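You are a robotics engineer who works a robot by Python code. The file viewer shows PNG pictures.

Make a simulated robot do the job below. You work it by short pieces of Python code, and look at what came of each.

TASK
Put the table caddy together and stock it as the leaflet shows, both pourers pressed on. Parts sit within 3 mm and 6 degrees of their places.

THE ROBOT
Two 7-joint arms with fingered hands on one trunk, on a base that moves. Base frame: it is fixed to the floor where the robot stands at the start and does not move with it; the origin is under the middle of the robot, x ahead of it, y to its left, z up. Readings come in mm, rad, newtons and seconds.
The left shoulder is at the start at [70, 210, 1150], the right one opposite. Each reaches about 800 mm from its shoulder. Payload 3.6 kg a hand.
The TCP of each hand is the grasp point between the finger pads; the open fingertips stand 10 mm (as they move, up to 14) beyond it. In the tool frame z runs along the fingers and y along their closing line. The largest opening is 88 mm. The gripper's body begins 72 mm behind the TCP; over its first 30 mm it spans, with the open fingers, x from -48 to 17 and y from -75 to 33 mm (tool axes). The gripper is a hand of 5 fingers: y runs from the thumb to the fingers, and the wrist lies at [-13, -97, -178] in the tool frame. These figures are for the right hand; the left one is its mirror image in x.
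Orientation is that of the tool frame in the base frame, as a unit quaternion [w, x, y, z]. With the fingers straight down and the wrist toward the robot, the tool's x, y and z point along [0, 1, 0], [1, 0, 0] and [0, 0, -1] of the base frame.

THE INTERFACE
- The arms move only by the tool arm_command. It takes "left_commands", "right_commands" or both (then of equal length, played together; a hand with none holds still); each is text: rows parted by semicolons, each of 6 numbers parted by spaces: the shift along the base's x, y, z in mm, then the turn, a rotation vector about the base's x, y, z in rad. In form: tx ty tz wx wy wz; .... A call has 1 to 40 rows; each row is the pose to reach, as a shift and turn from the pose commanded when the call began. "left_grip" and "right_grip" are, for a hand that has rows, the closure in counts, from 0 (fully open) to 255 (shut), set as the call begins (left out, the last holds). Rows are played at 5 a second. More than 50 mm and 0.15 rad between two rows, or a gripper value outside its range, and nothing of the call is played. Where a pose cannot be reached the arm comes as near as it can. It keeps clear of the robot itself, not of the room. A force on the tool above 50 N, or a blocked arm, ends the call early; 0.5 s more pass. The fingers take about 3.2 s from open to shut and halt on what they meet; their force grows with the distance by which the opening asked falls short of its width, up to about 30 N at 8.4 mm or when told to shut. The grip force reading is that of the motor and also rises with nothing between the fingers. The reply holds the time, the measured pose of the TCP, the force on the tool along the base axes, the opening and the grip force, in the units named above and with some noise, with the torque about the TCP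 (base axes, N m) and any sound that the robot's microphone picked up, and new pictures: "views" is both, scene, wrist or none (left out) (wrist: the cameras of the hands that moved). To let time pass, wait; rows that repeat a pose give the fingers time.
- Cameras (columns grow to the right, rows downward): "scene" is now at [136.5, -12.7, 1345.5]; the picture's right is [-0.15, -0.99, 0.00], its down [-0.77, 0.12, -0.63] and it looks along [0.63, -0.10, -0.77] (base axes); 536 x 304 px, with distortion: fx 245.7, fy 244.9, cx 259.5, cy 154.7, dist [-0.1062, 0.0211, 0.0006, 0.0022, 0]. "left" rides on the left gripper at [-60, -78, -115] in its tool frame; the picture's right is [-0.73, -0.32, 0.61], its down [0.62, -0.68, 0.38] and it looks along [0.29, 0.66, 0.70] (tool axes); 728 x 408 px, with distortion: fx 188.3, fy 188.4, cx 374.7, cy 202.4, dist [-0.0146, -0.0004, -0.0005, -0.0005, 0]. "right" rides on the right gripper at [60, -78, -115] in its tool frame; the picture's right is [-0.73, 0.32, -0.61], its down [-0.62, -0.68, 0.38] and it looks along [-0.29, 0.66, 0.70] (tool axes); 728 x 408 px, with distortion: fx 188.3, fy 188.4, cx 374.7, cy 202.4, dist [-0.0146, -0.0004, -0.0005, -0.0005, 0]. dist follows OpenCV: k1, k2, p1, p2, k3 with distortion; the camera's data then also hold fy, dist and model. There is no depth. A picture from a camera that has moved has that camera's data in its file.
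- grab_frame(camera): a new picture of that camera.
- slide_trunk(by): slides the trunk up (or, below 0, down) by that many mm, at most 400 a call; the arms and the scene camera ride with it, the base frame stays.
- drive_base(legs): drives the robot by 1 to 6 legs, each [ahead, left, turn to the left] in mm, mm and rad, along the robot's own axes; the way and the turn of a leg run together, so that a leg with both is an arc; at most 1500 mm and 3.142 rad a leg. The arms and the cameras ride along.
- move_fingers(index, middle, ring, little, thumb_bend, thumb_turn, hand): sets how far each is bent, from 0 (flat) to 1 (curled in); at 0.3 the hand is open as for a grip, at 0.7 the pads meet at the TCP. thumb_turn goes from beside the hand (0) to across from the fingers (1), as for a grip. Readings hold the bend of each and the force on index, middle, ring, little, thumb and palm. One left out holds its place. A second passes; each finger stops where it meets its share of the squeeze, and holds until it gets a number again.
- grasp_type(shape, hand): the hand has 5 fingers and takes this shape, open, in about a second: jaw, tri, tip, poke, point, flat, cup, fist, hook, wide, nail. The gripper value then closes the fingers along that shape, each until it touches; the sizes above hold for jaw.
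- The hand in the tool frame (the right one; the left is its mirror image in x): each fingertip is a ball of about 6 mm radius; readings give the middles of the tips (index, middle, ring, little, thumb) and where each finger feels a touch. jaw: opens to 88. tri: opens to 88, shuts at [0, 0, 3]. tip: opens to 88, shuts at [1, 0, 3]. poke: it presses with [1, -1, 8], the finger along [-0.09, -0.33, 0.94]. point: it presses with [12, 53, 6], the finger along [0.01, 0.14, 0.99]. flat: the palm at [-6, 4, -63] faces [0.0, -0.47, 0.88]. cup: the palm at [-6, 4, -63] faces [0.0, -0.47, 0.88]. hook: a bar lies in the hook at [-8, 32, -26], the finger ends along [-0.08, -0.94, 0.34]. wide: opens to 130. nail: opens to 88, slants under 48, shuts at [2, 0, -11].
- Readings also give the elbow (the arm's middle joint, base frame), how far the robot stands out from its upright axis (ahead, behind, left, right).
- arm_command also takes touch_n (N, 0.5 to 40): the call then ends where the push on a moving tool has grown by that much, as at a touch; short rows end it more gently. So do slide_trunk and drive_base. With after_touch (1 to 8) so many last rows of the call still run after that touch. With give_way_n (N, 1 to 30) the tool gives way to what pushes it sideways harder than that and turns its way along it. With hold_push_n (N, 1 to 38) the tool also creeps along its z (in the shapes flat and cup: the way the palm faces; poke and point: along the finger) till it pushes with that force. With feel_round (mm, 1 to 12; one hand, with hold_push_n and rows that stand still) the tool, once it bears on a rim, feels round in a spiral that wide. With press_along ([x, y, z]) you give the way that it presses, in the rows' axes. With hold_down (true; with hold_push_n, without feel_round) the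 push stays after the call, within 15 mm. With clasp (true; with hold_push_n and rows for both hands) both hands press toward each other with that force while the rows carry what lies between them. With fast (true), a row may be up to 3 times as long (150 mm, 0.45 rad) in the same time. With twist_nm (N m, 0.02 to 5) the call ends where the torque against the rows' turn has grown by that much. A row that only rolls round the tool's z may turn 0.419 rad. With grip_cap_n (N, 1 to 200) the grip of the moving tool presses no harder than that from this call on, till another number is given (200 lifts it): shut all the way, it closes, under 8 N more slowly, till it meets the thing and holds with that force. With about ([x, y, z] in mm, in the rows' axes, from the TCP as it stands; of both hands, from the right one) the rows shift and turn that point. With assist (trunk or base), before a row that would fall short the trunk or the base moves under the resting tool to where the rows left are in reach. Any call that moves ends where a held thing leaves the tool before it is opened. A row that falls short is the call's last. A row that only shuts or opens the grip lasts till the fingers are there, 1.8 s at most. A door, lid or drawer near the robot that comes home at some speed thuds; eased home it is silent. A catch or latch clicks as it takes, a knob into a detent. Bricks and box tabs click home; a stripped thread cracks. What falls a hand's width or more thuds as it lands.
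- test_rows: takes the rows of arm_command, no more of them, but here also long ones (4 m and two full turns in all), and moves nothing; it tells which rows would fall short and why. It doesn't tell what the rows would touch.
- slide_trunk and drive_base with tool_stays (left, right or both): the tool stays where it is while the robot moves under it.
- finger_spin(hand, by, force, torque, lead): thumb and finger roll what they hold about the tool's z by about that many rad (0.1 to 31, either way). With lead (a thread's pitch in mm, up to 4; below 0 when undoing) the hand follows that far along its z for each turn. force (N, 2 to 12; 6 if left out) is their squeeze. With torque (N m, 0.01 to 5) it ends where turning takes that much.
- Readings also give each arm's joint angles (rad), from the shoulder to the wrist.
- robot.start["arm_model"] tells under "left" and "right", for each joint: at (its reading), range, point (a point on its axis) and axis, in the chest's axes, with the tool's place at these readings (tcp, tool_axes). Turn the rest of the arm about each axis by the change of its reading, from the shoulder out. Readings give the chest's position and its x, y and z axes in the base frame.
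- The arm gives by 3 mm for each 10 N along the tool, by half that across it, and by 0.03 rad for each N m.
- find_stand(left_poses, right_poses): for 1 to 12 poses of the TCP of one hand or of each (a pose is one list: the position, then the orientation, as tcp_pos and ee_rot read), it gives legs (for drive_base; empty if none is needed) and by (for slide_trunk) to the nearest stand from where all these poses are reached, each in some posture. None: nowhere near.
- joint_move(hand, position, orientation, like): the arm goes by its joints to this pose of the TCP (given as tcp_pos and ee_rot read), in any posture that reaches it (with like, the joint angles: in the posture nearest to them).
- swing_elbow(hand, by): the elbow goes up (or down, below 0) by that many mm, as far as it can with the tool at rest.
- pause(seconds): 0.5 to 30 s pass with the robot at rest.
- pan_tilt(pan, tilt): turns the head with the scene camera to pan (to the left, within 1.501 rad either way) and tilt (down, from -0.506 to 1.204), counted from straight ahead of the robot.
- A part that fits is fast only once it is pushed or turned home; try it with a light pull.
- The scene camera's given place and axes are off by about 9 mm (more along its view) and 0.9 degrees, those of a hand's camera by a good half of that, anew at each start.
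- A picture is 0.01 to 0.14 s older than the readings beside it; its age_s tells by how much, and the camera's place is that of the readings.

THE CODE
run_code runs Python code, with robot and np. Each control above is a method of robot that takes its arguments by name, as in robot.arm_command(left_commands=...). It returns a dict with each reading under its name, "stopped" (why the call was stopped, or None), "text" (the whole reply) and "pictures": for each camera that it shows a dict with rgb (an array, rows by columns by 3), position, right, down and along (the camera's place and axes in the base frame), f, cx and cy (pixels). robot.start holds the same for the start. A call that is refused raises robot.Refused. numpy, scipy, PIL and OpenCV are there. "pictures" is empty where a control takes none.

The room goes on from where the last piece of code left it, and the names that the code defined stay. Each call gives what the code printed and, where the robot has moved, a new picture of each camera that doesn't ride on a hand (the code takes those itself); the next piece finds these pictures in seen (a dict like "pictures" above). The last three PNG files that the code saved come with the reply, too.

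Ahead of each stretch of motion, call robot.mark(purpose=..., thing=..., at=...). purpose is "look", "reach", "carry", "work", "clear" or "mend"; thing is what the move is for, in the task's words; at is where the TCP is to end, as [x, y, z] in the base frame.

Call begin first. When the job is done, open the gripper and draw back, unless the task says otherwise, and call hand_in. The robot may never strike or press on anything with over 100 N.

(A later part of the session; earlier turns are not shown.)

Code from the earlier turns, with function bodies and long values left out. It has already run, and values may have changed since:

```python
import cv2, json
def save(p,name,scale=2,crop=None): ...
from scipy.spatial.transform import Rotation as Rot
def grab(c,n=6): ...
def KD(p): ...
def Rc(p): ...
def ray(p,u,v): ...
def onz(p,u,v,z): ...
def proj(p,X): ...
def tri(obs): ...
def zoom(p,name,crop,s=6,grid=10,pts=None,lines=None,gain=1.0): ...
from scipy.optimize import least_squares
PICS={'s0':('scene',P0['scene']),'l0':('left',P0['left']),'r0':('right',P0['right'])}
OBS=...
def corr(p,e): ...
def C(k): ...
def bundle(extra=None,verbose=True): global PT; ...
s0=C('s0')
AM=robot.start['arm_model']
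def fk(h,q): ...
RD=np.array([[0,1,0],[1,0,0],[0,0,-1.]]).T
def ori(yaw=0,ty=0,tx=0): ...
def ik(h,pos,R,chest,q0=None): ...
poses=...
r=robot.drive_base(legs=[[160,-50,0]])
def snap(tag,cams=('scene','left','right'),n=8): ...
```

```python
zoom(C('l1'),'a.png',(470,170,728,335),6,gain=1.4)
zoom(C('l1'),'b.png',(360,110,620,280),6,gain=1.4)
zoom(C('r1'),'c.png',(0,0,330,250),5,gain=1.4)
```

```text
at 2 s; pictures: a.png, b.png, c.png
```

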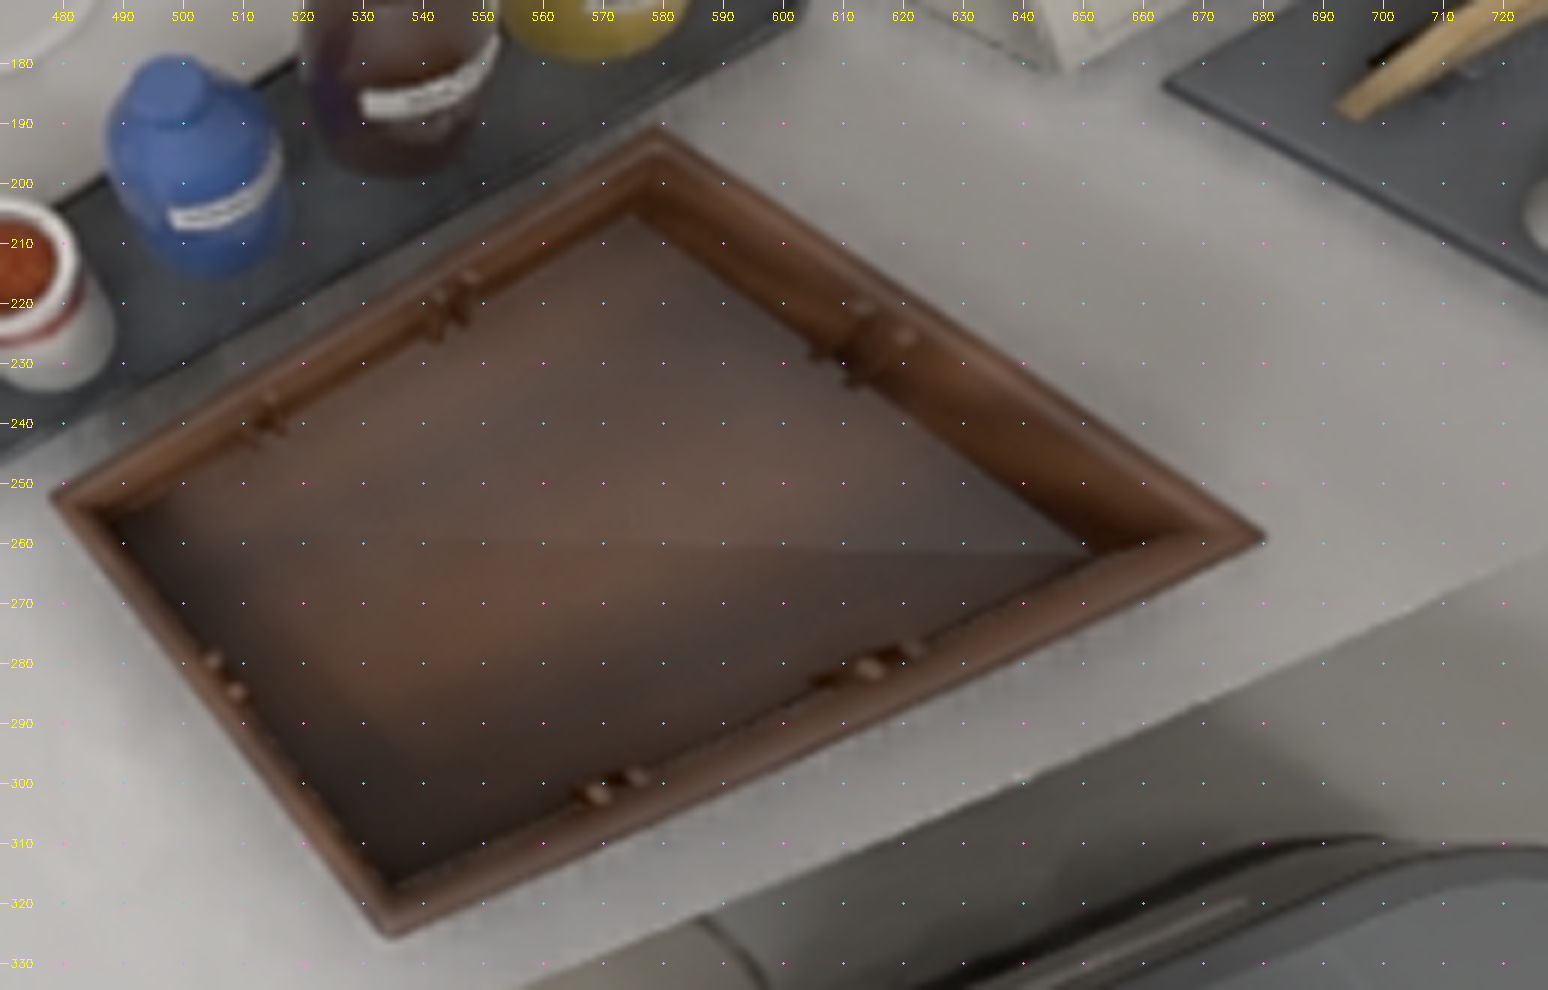

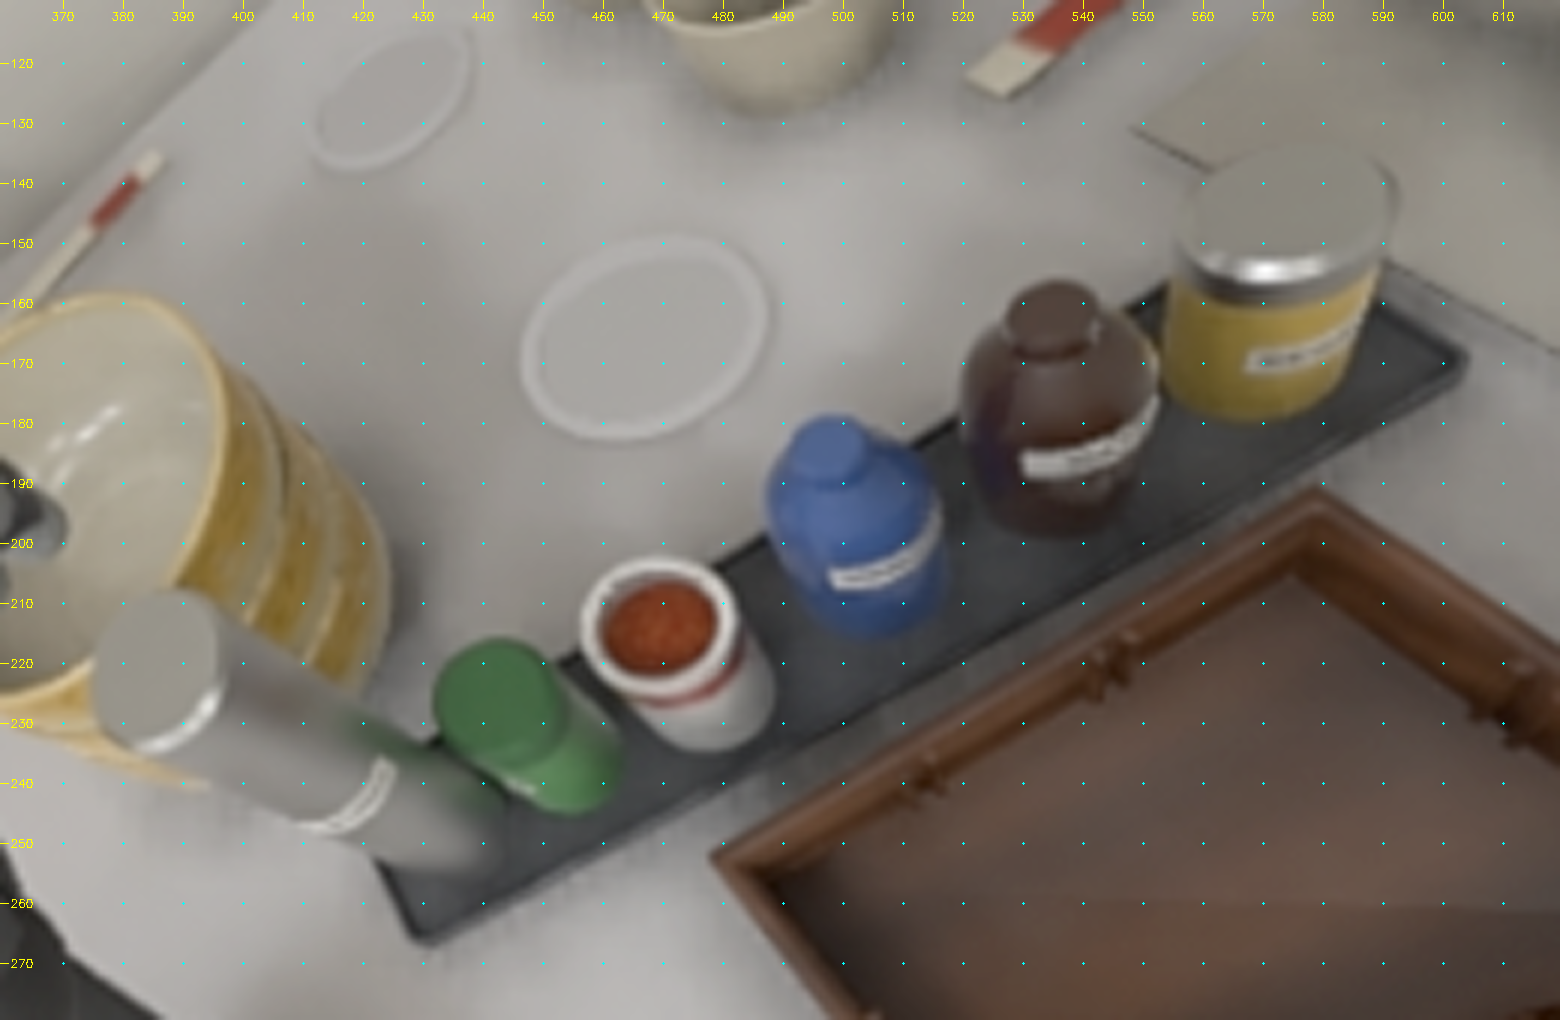

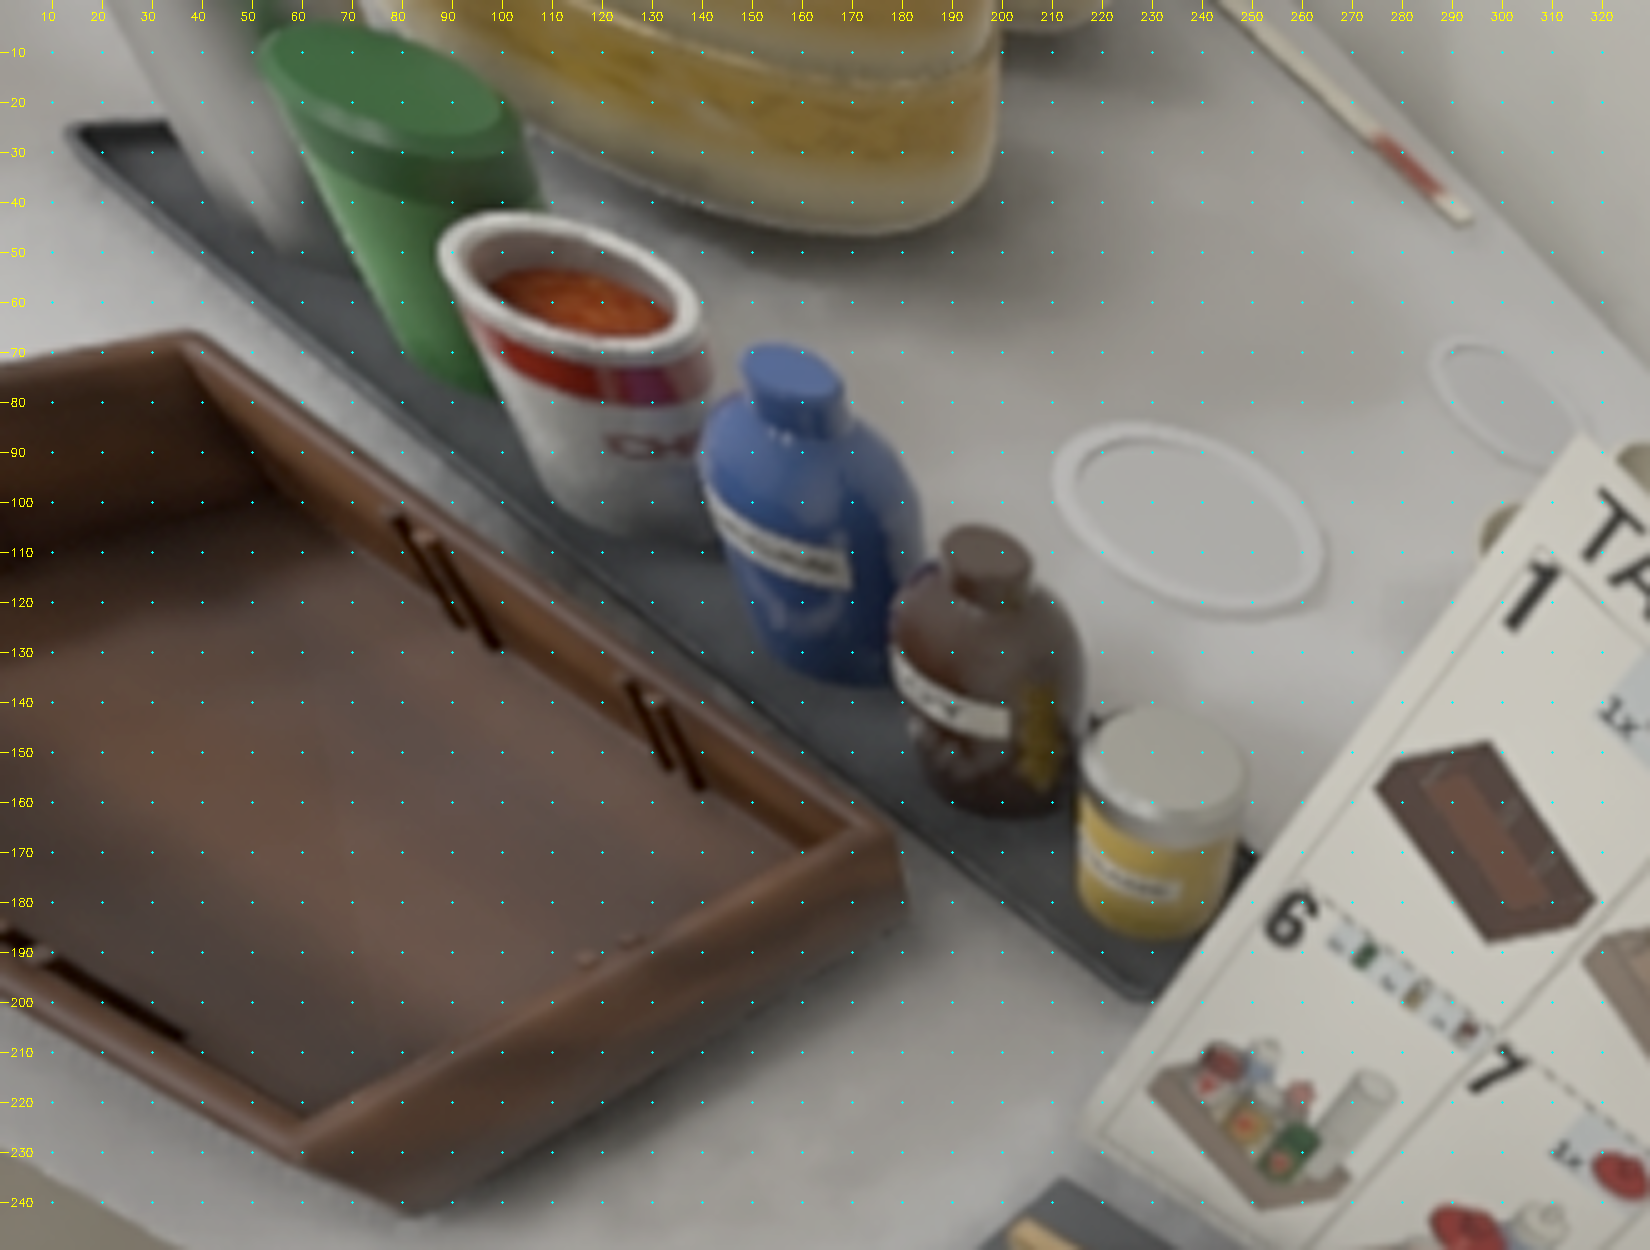

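```python
def add(k,x0,y0,s,**kw):
    OBS.setdefault(k,{})
    for n,(X,Y) in kw.items(): OBS[k][n]=(x0+(X+.5)/s-.5,y0+(Y+.5)/s-.5)
add('s1',240,40,7,lfTL=(56,86),lfBL=(116,962),mFL=(148,987),mNL=(186,1258),mNR=(1297,1117),wtip=(239,1108),knob=(486,1076),rtip=(738,1055),dL=(191,966),dR=(736,914),c1L=(888,896),c1R=(1205,866),c2L=(942,1018),c2R=(1277,983),dS1=(375,943),dS2=(561,927))
add('s0',250,10,7,c1L=(771,776),c1R=(1041,764),c2L=(818,860),c2R=(1102,845),rtip=(646,893))
add('s1',50,50,7,steel=(183,293),green=(543,597),chili=(707,613),blue=(881,516),soy=(1074,510),ses=(1276,558),bFL=(604,819),bFR=(1178,762),bNR=(1197,1111),bNL=(527,1173),bNLb=(601,1246),bNRb=(1209,1186),tray=(371,822),ribLf=(598,965),ribLn=(592,990),ribRf=(1154,914),ribRn=(1154,938))
add('r1',140,210,6,wtip=(236,404),knob=(585,559),rtip=(843,727),dL=(387,206),dR=(993,580),dS1=(600,345),dS2=(813,473),c1L=(1139,673),c1R=(1425,843),c2L=(1049,866),c2R=(1371,1033),mNL=(41,493),mFL=(436,151),mNR=(1304,1119),lfBL=(447,103))
add('r1',0,0,5,green=(381,78),chili=(570,287),blue=(791,375),soy=(985,556),ses=(1165,763),bFL=(190,330),bFR=(897,830),bNR=(300,1152),bNRb=(414,1218),ribRf=(629,940),ribRn=(586,959),tray=(62,128),lfTL=(1580,431))
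add('l1',470,170,6,bFL=(47,495),bFR=(654,125),bNR=(1269,537),bNL=(388,938),ribLf=(213,660),ribLn=(237,692),ribRf=(863,306),ribRn=(906,336),mFL=(1160,85),lfBL=(1060,72))
add('l1',360,110,6,steel=(158,672),green=(495,694),chili=(659,628),blue=(829,446),soy=(1052,313),ses=(1287,208),tray=(423,943))
bundle()
```

```text
scene [-7.9599  3.8133 15.4206 -0.0073 -0.0056 -0.0134] [2.3561 2.2786 2.889  0.0027 0.0033 0.0025]
left [-0.0525  0.5321 -3.8675 -0.005  -0.0022 -0.0002] [1.9808 2.0029 2.939  0.0025 0.0037 0.0025]
right [ 2.9254  0.0077  1.1852  0.0014 -0.0036 -0.0047] [2.1818 1.9179 2.8182 0.0024 0.0031 0.0028]
bFL [686.1 194.5 858.6] [2.5 2.4 2.8] {'s0': [0.5, 0.1], 'r0': [-0.2, -0.2], 'l0': [-0.4, -0.2], 's1': [0.0, -0.3], 'r1': [0.2, 0.0], 'l1': [0.2, 0.8]}
bFR [684.3  -7.1 858.4] [2.5 2.3 2.7] {'s0': [-0.1, 0.1], 'r0': [-0.0, -0.2], 'l0': [-1.4, -0.5], 's1': [-0.2, -0.3], 'r1': [0.1, 0.6], 'l1': [0.4, 0.5]}
bNL [549.5 194.6 859.8] [2.5 2.4 2.9] {'s0': [0.2, 0.9], 'r0': [-0.3, -0.2], 'l0': [-0.2, -1.9], 's1': [0.4, 0.4], 'l1': [-0.1, -0.0]}
bNLb [550.  195.4 804.2] [2.6 2.6 3.1] {'s0': [0.4, -0.3], 'r0': [-0.2, 0.3], 'l0': [-0.3, -0.2], 's1': [-0.2, 0.1]}
bNR [547.4  -5.1 861.4] [2.4 2.3 2.6] {'s0': [0.1, -0.6], 'r0': [-0.5, 0.9], 'l0': [-0.5, -1.1], 's1': [-1.7, -0.3], 'r1': [-0.1, 1.5], 'l1': [-0.2, -0.2]}
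bNRb [546.8  -6.6 809.3] [2.5 2.4 2.8] {'s0': [0.7, -1.0], 'r0': [0.1, 0.4], 'l0': [-0.4, 0.7], 's1': [0.2, -0.5], 'r1': [-0.2, 0.2]}
blue [751.9  84.8 925.2] [2.5 2.2 2.7] {'s0': [0.2, 0.3], 'r0': [0.2, 0.6], 'l0': [-0.0, 0.2], 's1': [-0.1, 0.0], 'r1': [-0.0, -0.6], 'l1': [0.1, -0.1]}
c1L [ 601.9 -356.4  864.9] [2.6 2.7 3.7] {'s0': [-0.1, -0.2], 's1': [-0.1, 0.2], 'r1': [0.1, 0.0]}
c1R [ 599.4 -479.6  861.5] [2.7 3.3 4. ] {'s0': [0.2, -0.3], 's1': [-0.3, 0.5], 'r1': [0.2, -0.0]}
c2L [ 552.7 -354.5  866.1] [2.5 2.6 3.4] {'s0': [-0.1, 0.0], 's1': [0.1, -0.0], 'r1': [-0.0, -0.0]}
c2R [ 549.6 -478.6  862.5] [2.5 3.1 3.7] {'s0': [-0.1, 0.0], 's1': [-0.4, 0.2], 'r1': [0.4, 0.1]}
chili [750.8 157.5 888.7] [2.5 2.3 2.8] {'s0': [-0.0, -0.1], 'r0': [-0.1, 0.4], 'l0': [0.1, -0.2], 's1': [-0.3, -0.1], 'r1': [0.0, -0.1], 'l1': [-0.1, -0.0]}
dL [ 610.3 -118.1  860.8] [2.4 2.3 2.7] {'s0': [0.2, 0.1], 'r0': [-0.3, -0.1], 'l0': [0.1, 0.1], 's1': [0.3, -0.1], 'r1': [0.0, -0.3]}
dR [ 605.1 -303.   861. ] [2.6 2.5 3.5] {'s0': [0.0, -0.5], 'r0': [-0.1, 0.7], 's1': [-0.2, 0.1], 'r1': [0.0, -0.2]}
dS1 [ 606.4 -178.   867.3] [2.5 2.4 3.8] {'s1': [0.2, 0.1], 'r1': [-0.1, -0.2]}
dS2 [ 605.5 -241.6  865.1] [2.6 2.5 4. ] {'s1': [0.3, 0.1], 'r1': [-0.1, -0.2]}
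green [758.4 215.3 901. ] [2.5 2.4 2.9] {'s0': [-0.1, -0.3], 'r0': [-0.1, -1.2], 'l0': [0.2, 0.2], 's1': [-0.6, -0.8], 'r1': [0.3, 0.8], 'l1': [0.5, 0.6]}
knob [ 567.3 -209.5  840.2] [2.5 2.4 2.8] {'s0': [0.3, -0.1], 'r0': [-0.3, 0.3], 'l0': [-0.2, -0.3], 's1': [0.2, 0.1], 'r1': [-0.2, -0.1]}
lfBL [650.9 -97.9 806.7] [2.5 2.5 2.8] {'s0': [0.5, -0.1], 'r0': [-1.0, 0.3], 'l0': [-0.2, -0.4], 's1': [0.1, 0.0], 'r1': [0.6, -1.1], 'l1': [0.3, 0.9]}
lfTL [ 799.9 -100.4 1067.2] [3.3 2.1 2.9] {'s0': [0.0, -0.0], 'r0': [-0.3, -0.0], 's1': [0.3, 0.2], 'r1': [0.2, -0.2]}
mFL [ 636.6 -107.   809.1] [2.5 2.4 2.8] {'s0': [0.0, 1.4], 'r0': [-0.3, -0.3], 'l0': [-0.5, -0.3], 's1': [-0.2, 0.2], 'r1': [0.3, -0.3], 'l1': [0.4, -0.1]}
mNL [ 532.2 -104.4  808.4] [2.5 2.4 2.7] {'s0': [0.2, -0.0], 'r0': [-0.4, -0.1], 'l0': [0.1, -0.1], 's1': [-0.2, 0.0], 'r1': [0.2, 0.0]}
mNR [ 522.4 -500.8  812.7] [2.6 3.1 3.8] {'s0': [0.3, -0.1], 'r0': [-0.4, -0.1], 's1': [-0.2, -0.0], 'r1': [0.2, 0.1]}
ribLf [622.8 185.1 860.5] [2.6 2.4 3.6] {'s1': [-0.0, 0.0], 'l1': [0.0, -0.0]}
ribLn [612.9 185.3 861. ] [2.5 2.4 3.5] {'s1': [-0.1, 0.0], 'l1': [0.0, -0.1]}
ribRf [620.3   2.7 859.5] [2.4 2.3 2.8] {'s1': [-0.2, -0.0], 'r1': [0.4, -0.4], 'l1': [0.3, 0.7]}
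ribRn [610.7   3.  860.5] [2.4 2.3 2.7] {'s1': [-0.2, -0.2], 'r1': [0.2, -0.1], 'l1': [0.2, 0.3]}
rtip [ 559.9 -290.8  847.8] [2.5 2.5 3.4] {'s0': [-0.5, 0.2], 's1': [-0.3, -0.3], 'r1': [0.3, 0.4]}
ses [739.4 -48.2 899.8] [2.5 2.3 2.7] {'s0': [0.1, 0.2], 'r0': [0.5, 0.0], 'l0': [-0.1, 0.3], 's1': [-0.4, -0.5], 'r1': [0.3, -0.3], 'l1': [0.5, 0.8]}
soy [744.7  18.5 925. ] [2.5 2.2 2.7] {'s0': [0.4, 0.5], 'r0': [0.1, 0.2], 'l0': [-0.1, 0.2], 's1': [-0.2, 0.2], 'r1': [0.2, -0.8], 'l1': [0.3, -0.0]}
steel [ 763.7  275.1 1036.7] [3.1 2.3 3.2] {'s0': [-0.4, 0.5], 'l0': [0.5, -0.0], 's1': [-0.5, 0.0], 'l1': [-0.0, -0.7]}
tray [727.4 310.2 816.7] [2.6 2.6 3.1] {'s0': [0.4, 0.2], 'r0': [-0.1, -0.4], 'l0': [0.1, -0.4], 's1': [0.0, 0.7], 'r1': [0.1, -0.1], 'l1': [-0.2, 0.1]}
wtip [ 562.8 -125.7  848.2] [2.4 2.4 2.7] {'s0': [0.6, -0.2], 'r0': [-1.5, 0.2], 'l0': [-0.2, -0.4], 's1': [0.0, 0.1], 'r1': [0.1, -0.1]}
at 2 s; pictures: none, as the robot has not moved
```

```python
from scipy.spatial.transform import Slerp
from scipy.ndimage import gaussian_filter1d
def q2R(q): return Rot.from_quat([q[1],q[2],q[3],q[0]]).as_matrix()
def R2q(R):
    q=Rot.from_matrix(R).as_quat(); return [float(q[3]),float(q[0]),float(q[1]),float(q[2])]
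def orth(R):
    U,_,V=np.linalg.svd(R); return U@V
ms=[]
Mx=np.diag([-1,1,1.])
for rr,t in ((robot.start,'0'),(r,'1')):
    ms.append(q2R(rr['right_ee_rot']).T@Rc(PICS['r'+t][1])); ms.append(Mx@q2R(rr['left_ee_rot']).T@Rc(PICS['l'+t][1])@Mx)
RTC={'right':orth(np.mean(ms,0))}; RTC['left']=Mx@RTC['right']@Mx
PTC={'right':np.array([60,-78,-115.]),'left':np.array([-60,-78,-115.])}
def tool_of(h,p):
    R=orth(Rc(p))@RTC[h].T; return np.array(p['position'])-R@PTC[h],R
def pose(h,n=4): return tool_of(h,grab(h,n))
def ypr(R): return np.degrees(Rot.from_matrix(R@RD.T).as_euler('xyz')).round(2)
def show(r,h):
    print('t',r['time'],'stopped:',r['stopped'])
    for k in ['tcp_pos','wrist_force','torque','grip_width','finger_force','finger forces','fingertips','joint angles']: print('  ',k,np.array(r[h+'_'+k]).tolist())
    print('   ypr',ypr(q2R(r[h+'_ee_rot'])),'chest',r['chest position'])
    known=('time','left_','right_','trunk travel','robot x','stands out','chest','head pan')
    for l in r['text'].split('\n'):
        if not l.startswith(known) or (l.startswith(h) and ('mean' in l or 'touch' in l)): print('  >>',l)
def mkrows(p0,R0,wps,step=35,astep=.12,blend=12,hold=0,minrows=2):
    Ps=[np.array(p0,float)];Rs=[R0]
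    for w in wps:
        Ps.append(np.array(w[0],float)); Rs.append(w[1] if w[1] is not None else Rs[-1])
    L=[max(np.linalg.norm(b-a)/step,Rot.from_matrix(B@A.T).magnitude()/astep,1e-4) for a,b,A,B in zip(Ps,Ps[1:],Rs,Rs[1:])]
    S=np.concatenate([[0],np.cumsum(L)]); N=600; s=np.linspace(0,S[-1],N)
    P=np.array([np.interp(s,S,np.array(Ps)[:,i]) for i in range(3)]).T-Ps[0]
    W=(Slerp(S,Rot.from_matrix(Rs))(s)*Rot.from_matrix(R0).inv()).as_rotvec()
    X=np.hstack([P,W])
    if len(wps)>1 and blend:
        sg=min(blend/step/S[-1]*N,N/5); Xp=np.vstack([2*X[0]-X[:0:-1],X,2*X[-1]-X[-2::-1]]); X=gaussian_filter1d(Xp,sg,axis=0)[N-1:2*N-1]
    n=max(minrows,int(np.ceil(S[-1]+1.6)))
    v=np.array([min(1,(i+.8)/2.2,(n-i-.3)/2.6) for i in range(n)]); t=np.cumsum(v)/v.sum()
    rows=np.array([np.interp(t,np.linspace(0,1,N),X[:,i]) for i in range(6)]).T
    return np.vstack([rows]+[rows[-1:]]*hold)
def txt(rows): return '; '.join(' '.join(('%.2f'%v if i<3 else '%.4f'%v) for i,v in enumerate(r)) for r in rows)
def move(h,wps,grip=None,step=35,astep=.12,blend=12,hold=0,minrows=2,test=False,quiet=False,**kw):
    global last
    p0,R0=pose(h); rows=mkrows(p0,R0,wps,step,astep,blend,hold,minrows)
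    if test:
        print(len(rows),robot.test_rows(**{h+'_commands':txt(rows)})['text']); return rows
    a={h+'_commands':txt(rows)}
    if grip is not None: a[h+'_grip']=int(grip)
    last=robot.arm_command(**a,**kw)
    if not quiet: show(last,h)
    return last
def rel(h,rows,grip=None,quiet=False,**kw):
    global last
    rows=[list(x)+[0]*(6-len(x)) for x in rows]; a={h+'_commands':txt(rows)}
    if grip is not None: a[h+'_grip']=int(grip)
    last=robot.arm_command(**a,**kw)
    if not quiet: show(last,h)
    return last
for n in ['dL','dS1','dS2','dR','c1L','c1R','c2L','c2R']: print(n,onz(C('r1'),*OBS['r1'][n],862).round(1))
print(pose('right')[0],ypr(pose('right')[1]))
rows=move('right',[((607.3,-208.5,895),ori(-1.4))],test=True);print(rows.round(2))
robot.mark(purpose="reach",thing="long divider",at=[607,-208,853])
show(robot.grasp_type(shape='tri',hand='right'),'right')
move('right',[((607.3,-208.5,895),ori(-1.4))],grip=175,step=25)
snap('2')
save(PICS['r2'][1],'a.png',2); zoom(C('s2'),'b.png',(240,40,440,225),6)
```

```text
dL [ 609.8 -118.5  862. ]
dS1 [ 607.  -178.1  862. ]
dS2 [ 605.8 -242.4  862. ]
dR [ 604.7 -302.8  862. ]
c1L [ 602.2 -357.5  862. ]
c1R [ 599.2 -478.9  862. ]
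c2L [ 552.7 -356.4  862. ]
c2R [ 549.5 -478.1  862. ]
[ 629.69638013 -241.80840246 1115.05117253] [ 0.01  0.1  -0.1 ]
8 every row is in reach
right fingertips at the last pose, as now bent (base frame): [[658.0, -205.0, 894.0], [658.0, -219.0, 893.0], [658.0, -233.0, 896.0], [656.0, -246.0, 912.0], [559.0, -208.0, 894.0]]
[[  -1.33    1.98  -13.11   -0.     -0.     -0.  ]
 [  -4.34    6.45  -42.6    -0.     -0.     -0.  ]
 [  -8.     11.9   -78.64   -0.     -0.     -0.01]
 [ -11.67   17.36 -114.69   -0.     -0.     -0.01]
 [ -15.34   22.82 -150.73   -0.     -0.     -0.02]
 [ -19.01   28.27 -186.78   -0.     -0.     -0.02]
 [ -21.41   31.84 -210.35   -0.     -0.     -0.02]
 [ -22.4    33.31 -220.05   -0.     -0.     -0.02]]
t 3.1 stopped: None
   tcp_pos [631.9, -242.4, 1115.8]
   wrist_force [0.6, -0.3, 0.2]
   torque [0.02, -0.02, -0.01]
   grip_width 86.5
   finger_force 0.1
   finger forces [0.0, 0.0, 0.1, 0.0, 0.0, 0.0]
   fingertips [[7.6, 48.8, 2.2], [-7.3, 50.5, 3.2], [-20.7, -5.9, -43.1], [-31.0, -8.4, -45.7], [0.3, -49.9, 0.6]]
   joint angles [2.15, 1.014, -1.73, 2.154, 1.422, -1.412, 1.154]
   ypr [0.   0.16 0.  ] chest [162.8, -49.4, 1148.9]
t 6.2 stopped: None
   tcp_pos [607.6, -207.6, 893.5]
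   wrist_force [-0.8, -0.2, 0.6]
   torque [0.01, -0.01, -0.04]
   grip_width 25.0
   finger_force 0.1
   finger forces [0.0, 0.0, 0.0, 0.0, 0.0, 0.0]
   fingertips [[6.9, 19.1, 4.3], [-7.6, 19.8, 3.0], [-21.0, -6.1, -46.3], [-30.2, -6.7, -51.6], [0.0, -20.1, 3.3]]
   joint angles [1.822, 0.874, -2.155, 2.327, 0.712, -1.196, 1.728]
   ypr [-0.16 -0.16 -1.13] chest [162.8, -49.3, 1148.9]
  >> right joints allow a turn about the tool's z of: [1.745, -0.873]
at 6 s; pictures: scene, a.png, b.png
```

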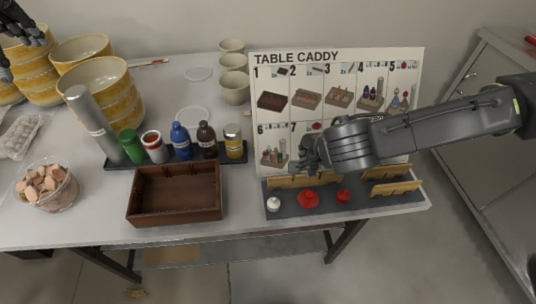

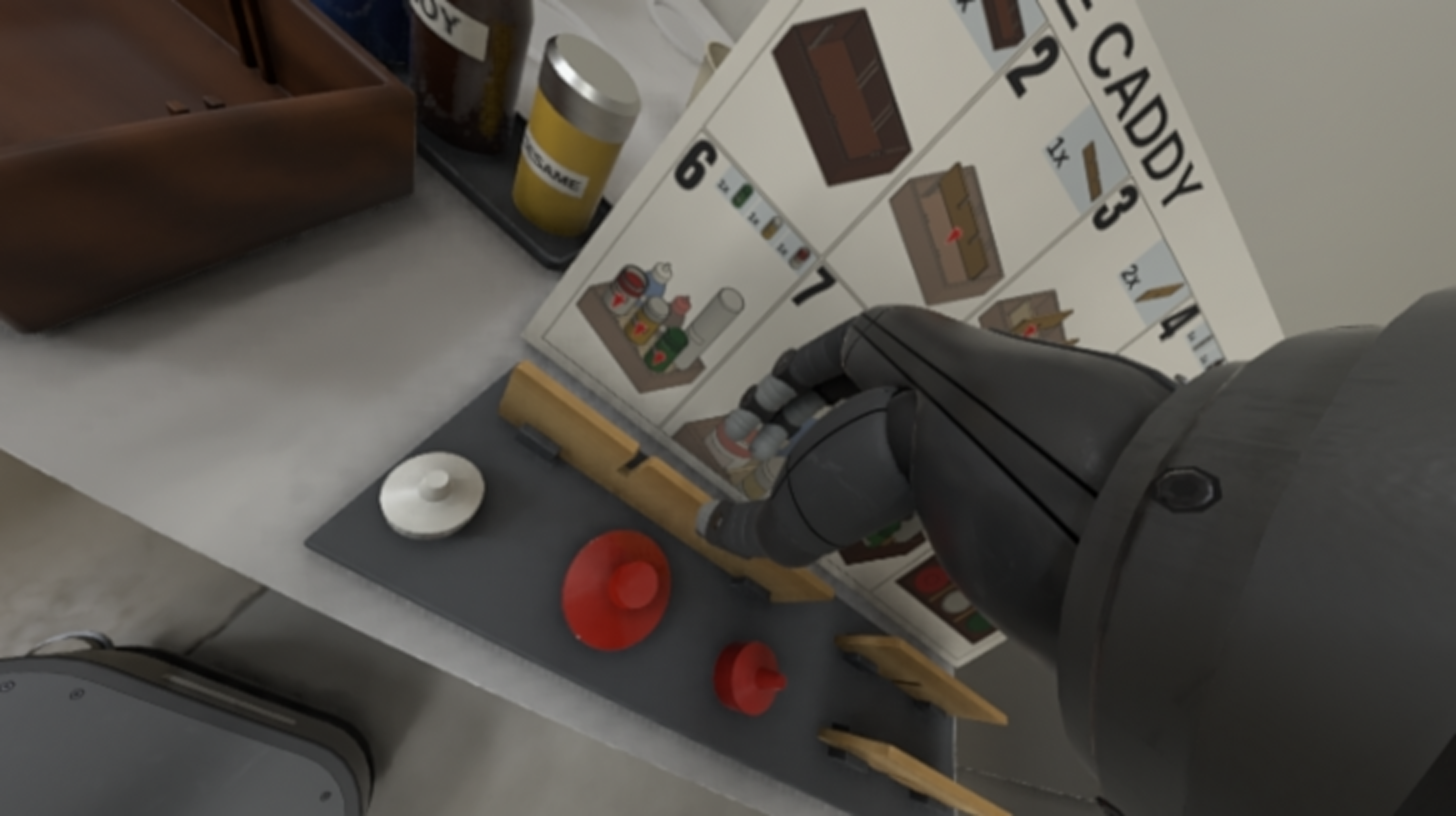

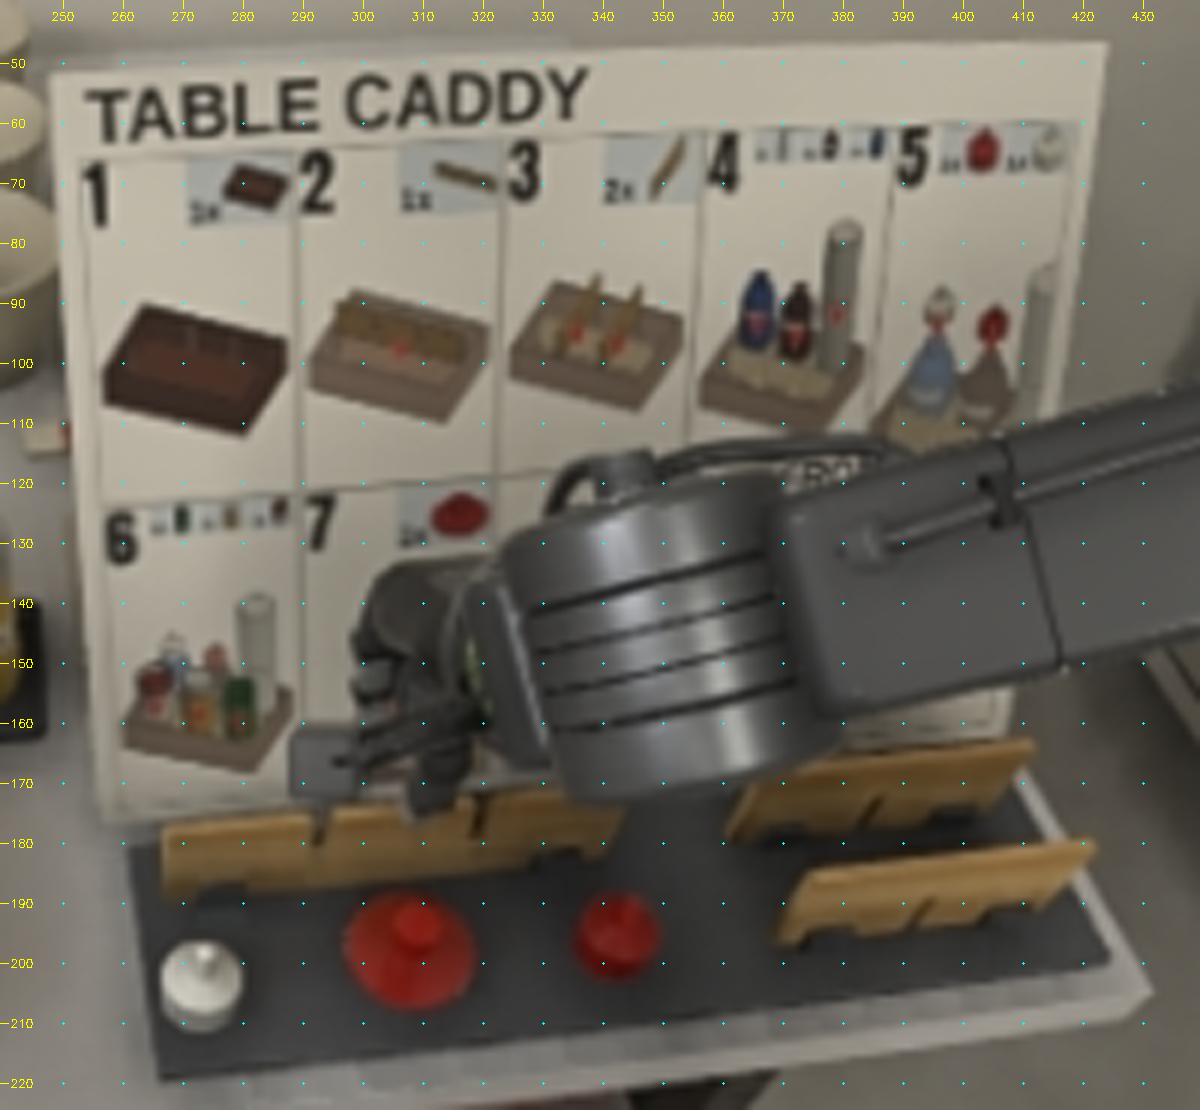

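```python
for i in range(3):
    p,R=pose('right',1); print(p.round(2),ypr(R))
print(last['text'])
def boxl(c,R,sx,sy,z0,z1):
    c=np.array(c,float); k=[(1,1),(1,-1),(-1,-1),(-1,1),(1,1)]
    T=[c+R@np.array([a*sx/2,b*sy/2,z1]) for a,b in k];B=[c+R@np.array([a*sx/2,b*sy/2,z0]) for a,b in k]
    return [T,B]+[[t,b] for t,b in zip(T[:4],B[:4])]
Rz=lambda d:Rot.from_euler('z',d,degrees=True).as_matrix()
zoom(C('r2'),'a.png',(140,150,430,370),5,gain=1.3)
zoom(C('r2'),'b.png',(0,0,330,190),5,gain=1.5)
zoom(C('r2'),'c.png',(240,170,520,408),5,gain=1.3,lines=boxl((607,-210.4,862),Rz(-1.5),5,186,-48,0))
```

```text
[ 607.72 -208.76  893.68] [-0.31 -0.11 -1.21]
[ 607.72 -208.76  893.68] [-0.31 -0.11 -1.21]
[ 607.72 -208.76  893.68] [-0.31 -0.11 -1.21]
time: 6.2
left_tcp_pos: [655.7, 230.1, 1176.0]
left_ee_rot: [-0.001, 0.706, 0.708, -0.001]
left_wrist_force: [0.0, -0.9, 0.1]
left_torque: [0.0, 0.01, -0.01]
left_grip_width: 87.5
left_finger_force: 0.0
left_shape: jaw
left_bend: [0.3, 0.3, 0.3, 0.3, 0.3, 0.97]
left_finger forces: [0.0, 0.0, 0.0, 0.0, 0.0, 0.0]
left_fingertips: [[-5.2, 48.0, 2.3], [9.2, 49.6, 2.5], [23.6, 50.2, -0.5], [36.2, 48.6, -15.5], [0.1, -49.6, 0.7]]
left_joint angles: [-0.257, 2.234, 0.579, 1.908, 1.838, -1.054, 0.73]
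left_elbow: [302.7, 394.3, 1338.9]
right_tcp_pos: [607.6, -207.6, 893.5]
right_ee_rot: [0.002, 0.714, 0.7, 0.0]
right_wrist_force: [-0.8, -0.2, 0.6]
right_torque: [0.01, -0.01, -0.04]
right_grip_width: 25.0
right_finger_force: 0.1
right_shape: tri
right_bend: [0.57, 0.58, 0.95, 0.96, 0.58, 1.0]
right_finger forces: [0.0, 0.0, 0.0, 0.0, 0.0, 0.0]
right_fingertips: [[6.9, 19.1, 4.3], [-7.6, 19.8, 3.0], [-21.0, -6.1, -46.3], [-30.2, -6.7, -51.6], [0.0, -20.1, 3.3]]
right_joint angles: [1.822, 0.874, -2.155, 2.327, 0.712, -1.196, 1.728]
right_elbow: [443.9, -481.7, 1186.5]
right joints allow a turn about the tool's z of: [1.745, -0.873]
trunk travel left (down, up): [-686.0, 254.0]
robot x, y, heading: [160.6, -53.2, 0.003]
stands out: [559.0, 267.0, 522.0, 503.0]
chest position: [162.8, -49.3, 1148.9]
chest axes: [[1.0, 0.0001, -0.0023], [-0.0001, 1.0, -0.0003], [0.0023, 0.0003, 1.0]]
head pan, tilt: [-0.154, 0.883]
at 6 s; pictures: a.png, b.png, c.png
```

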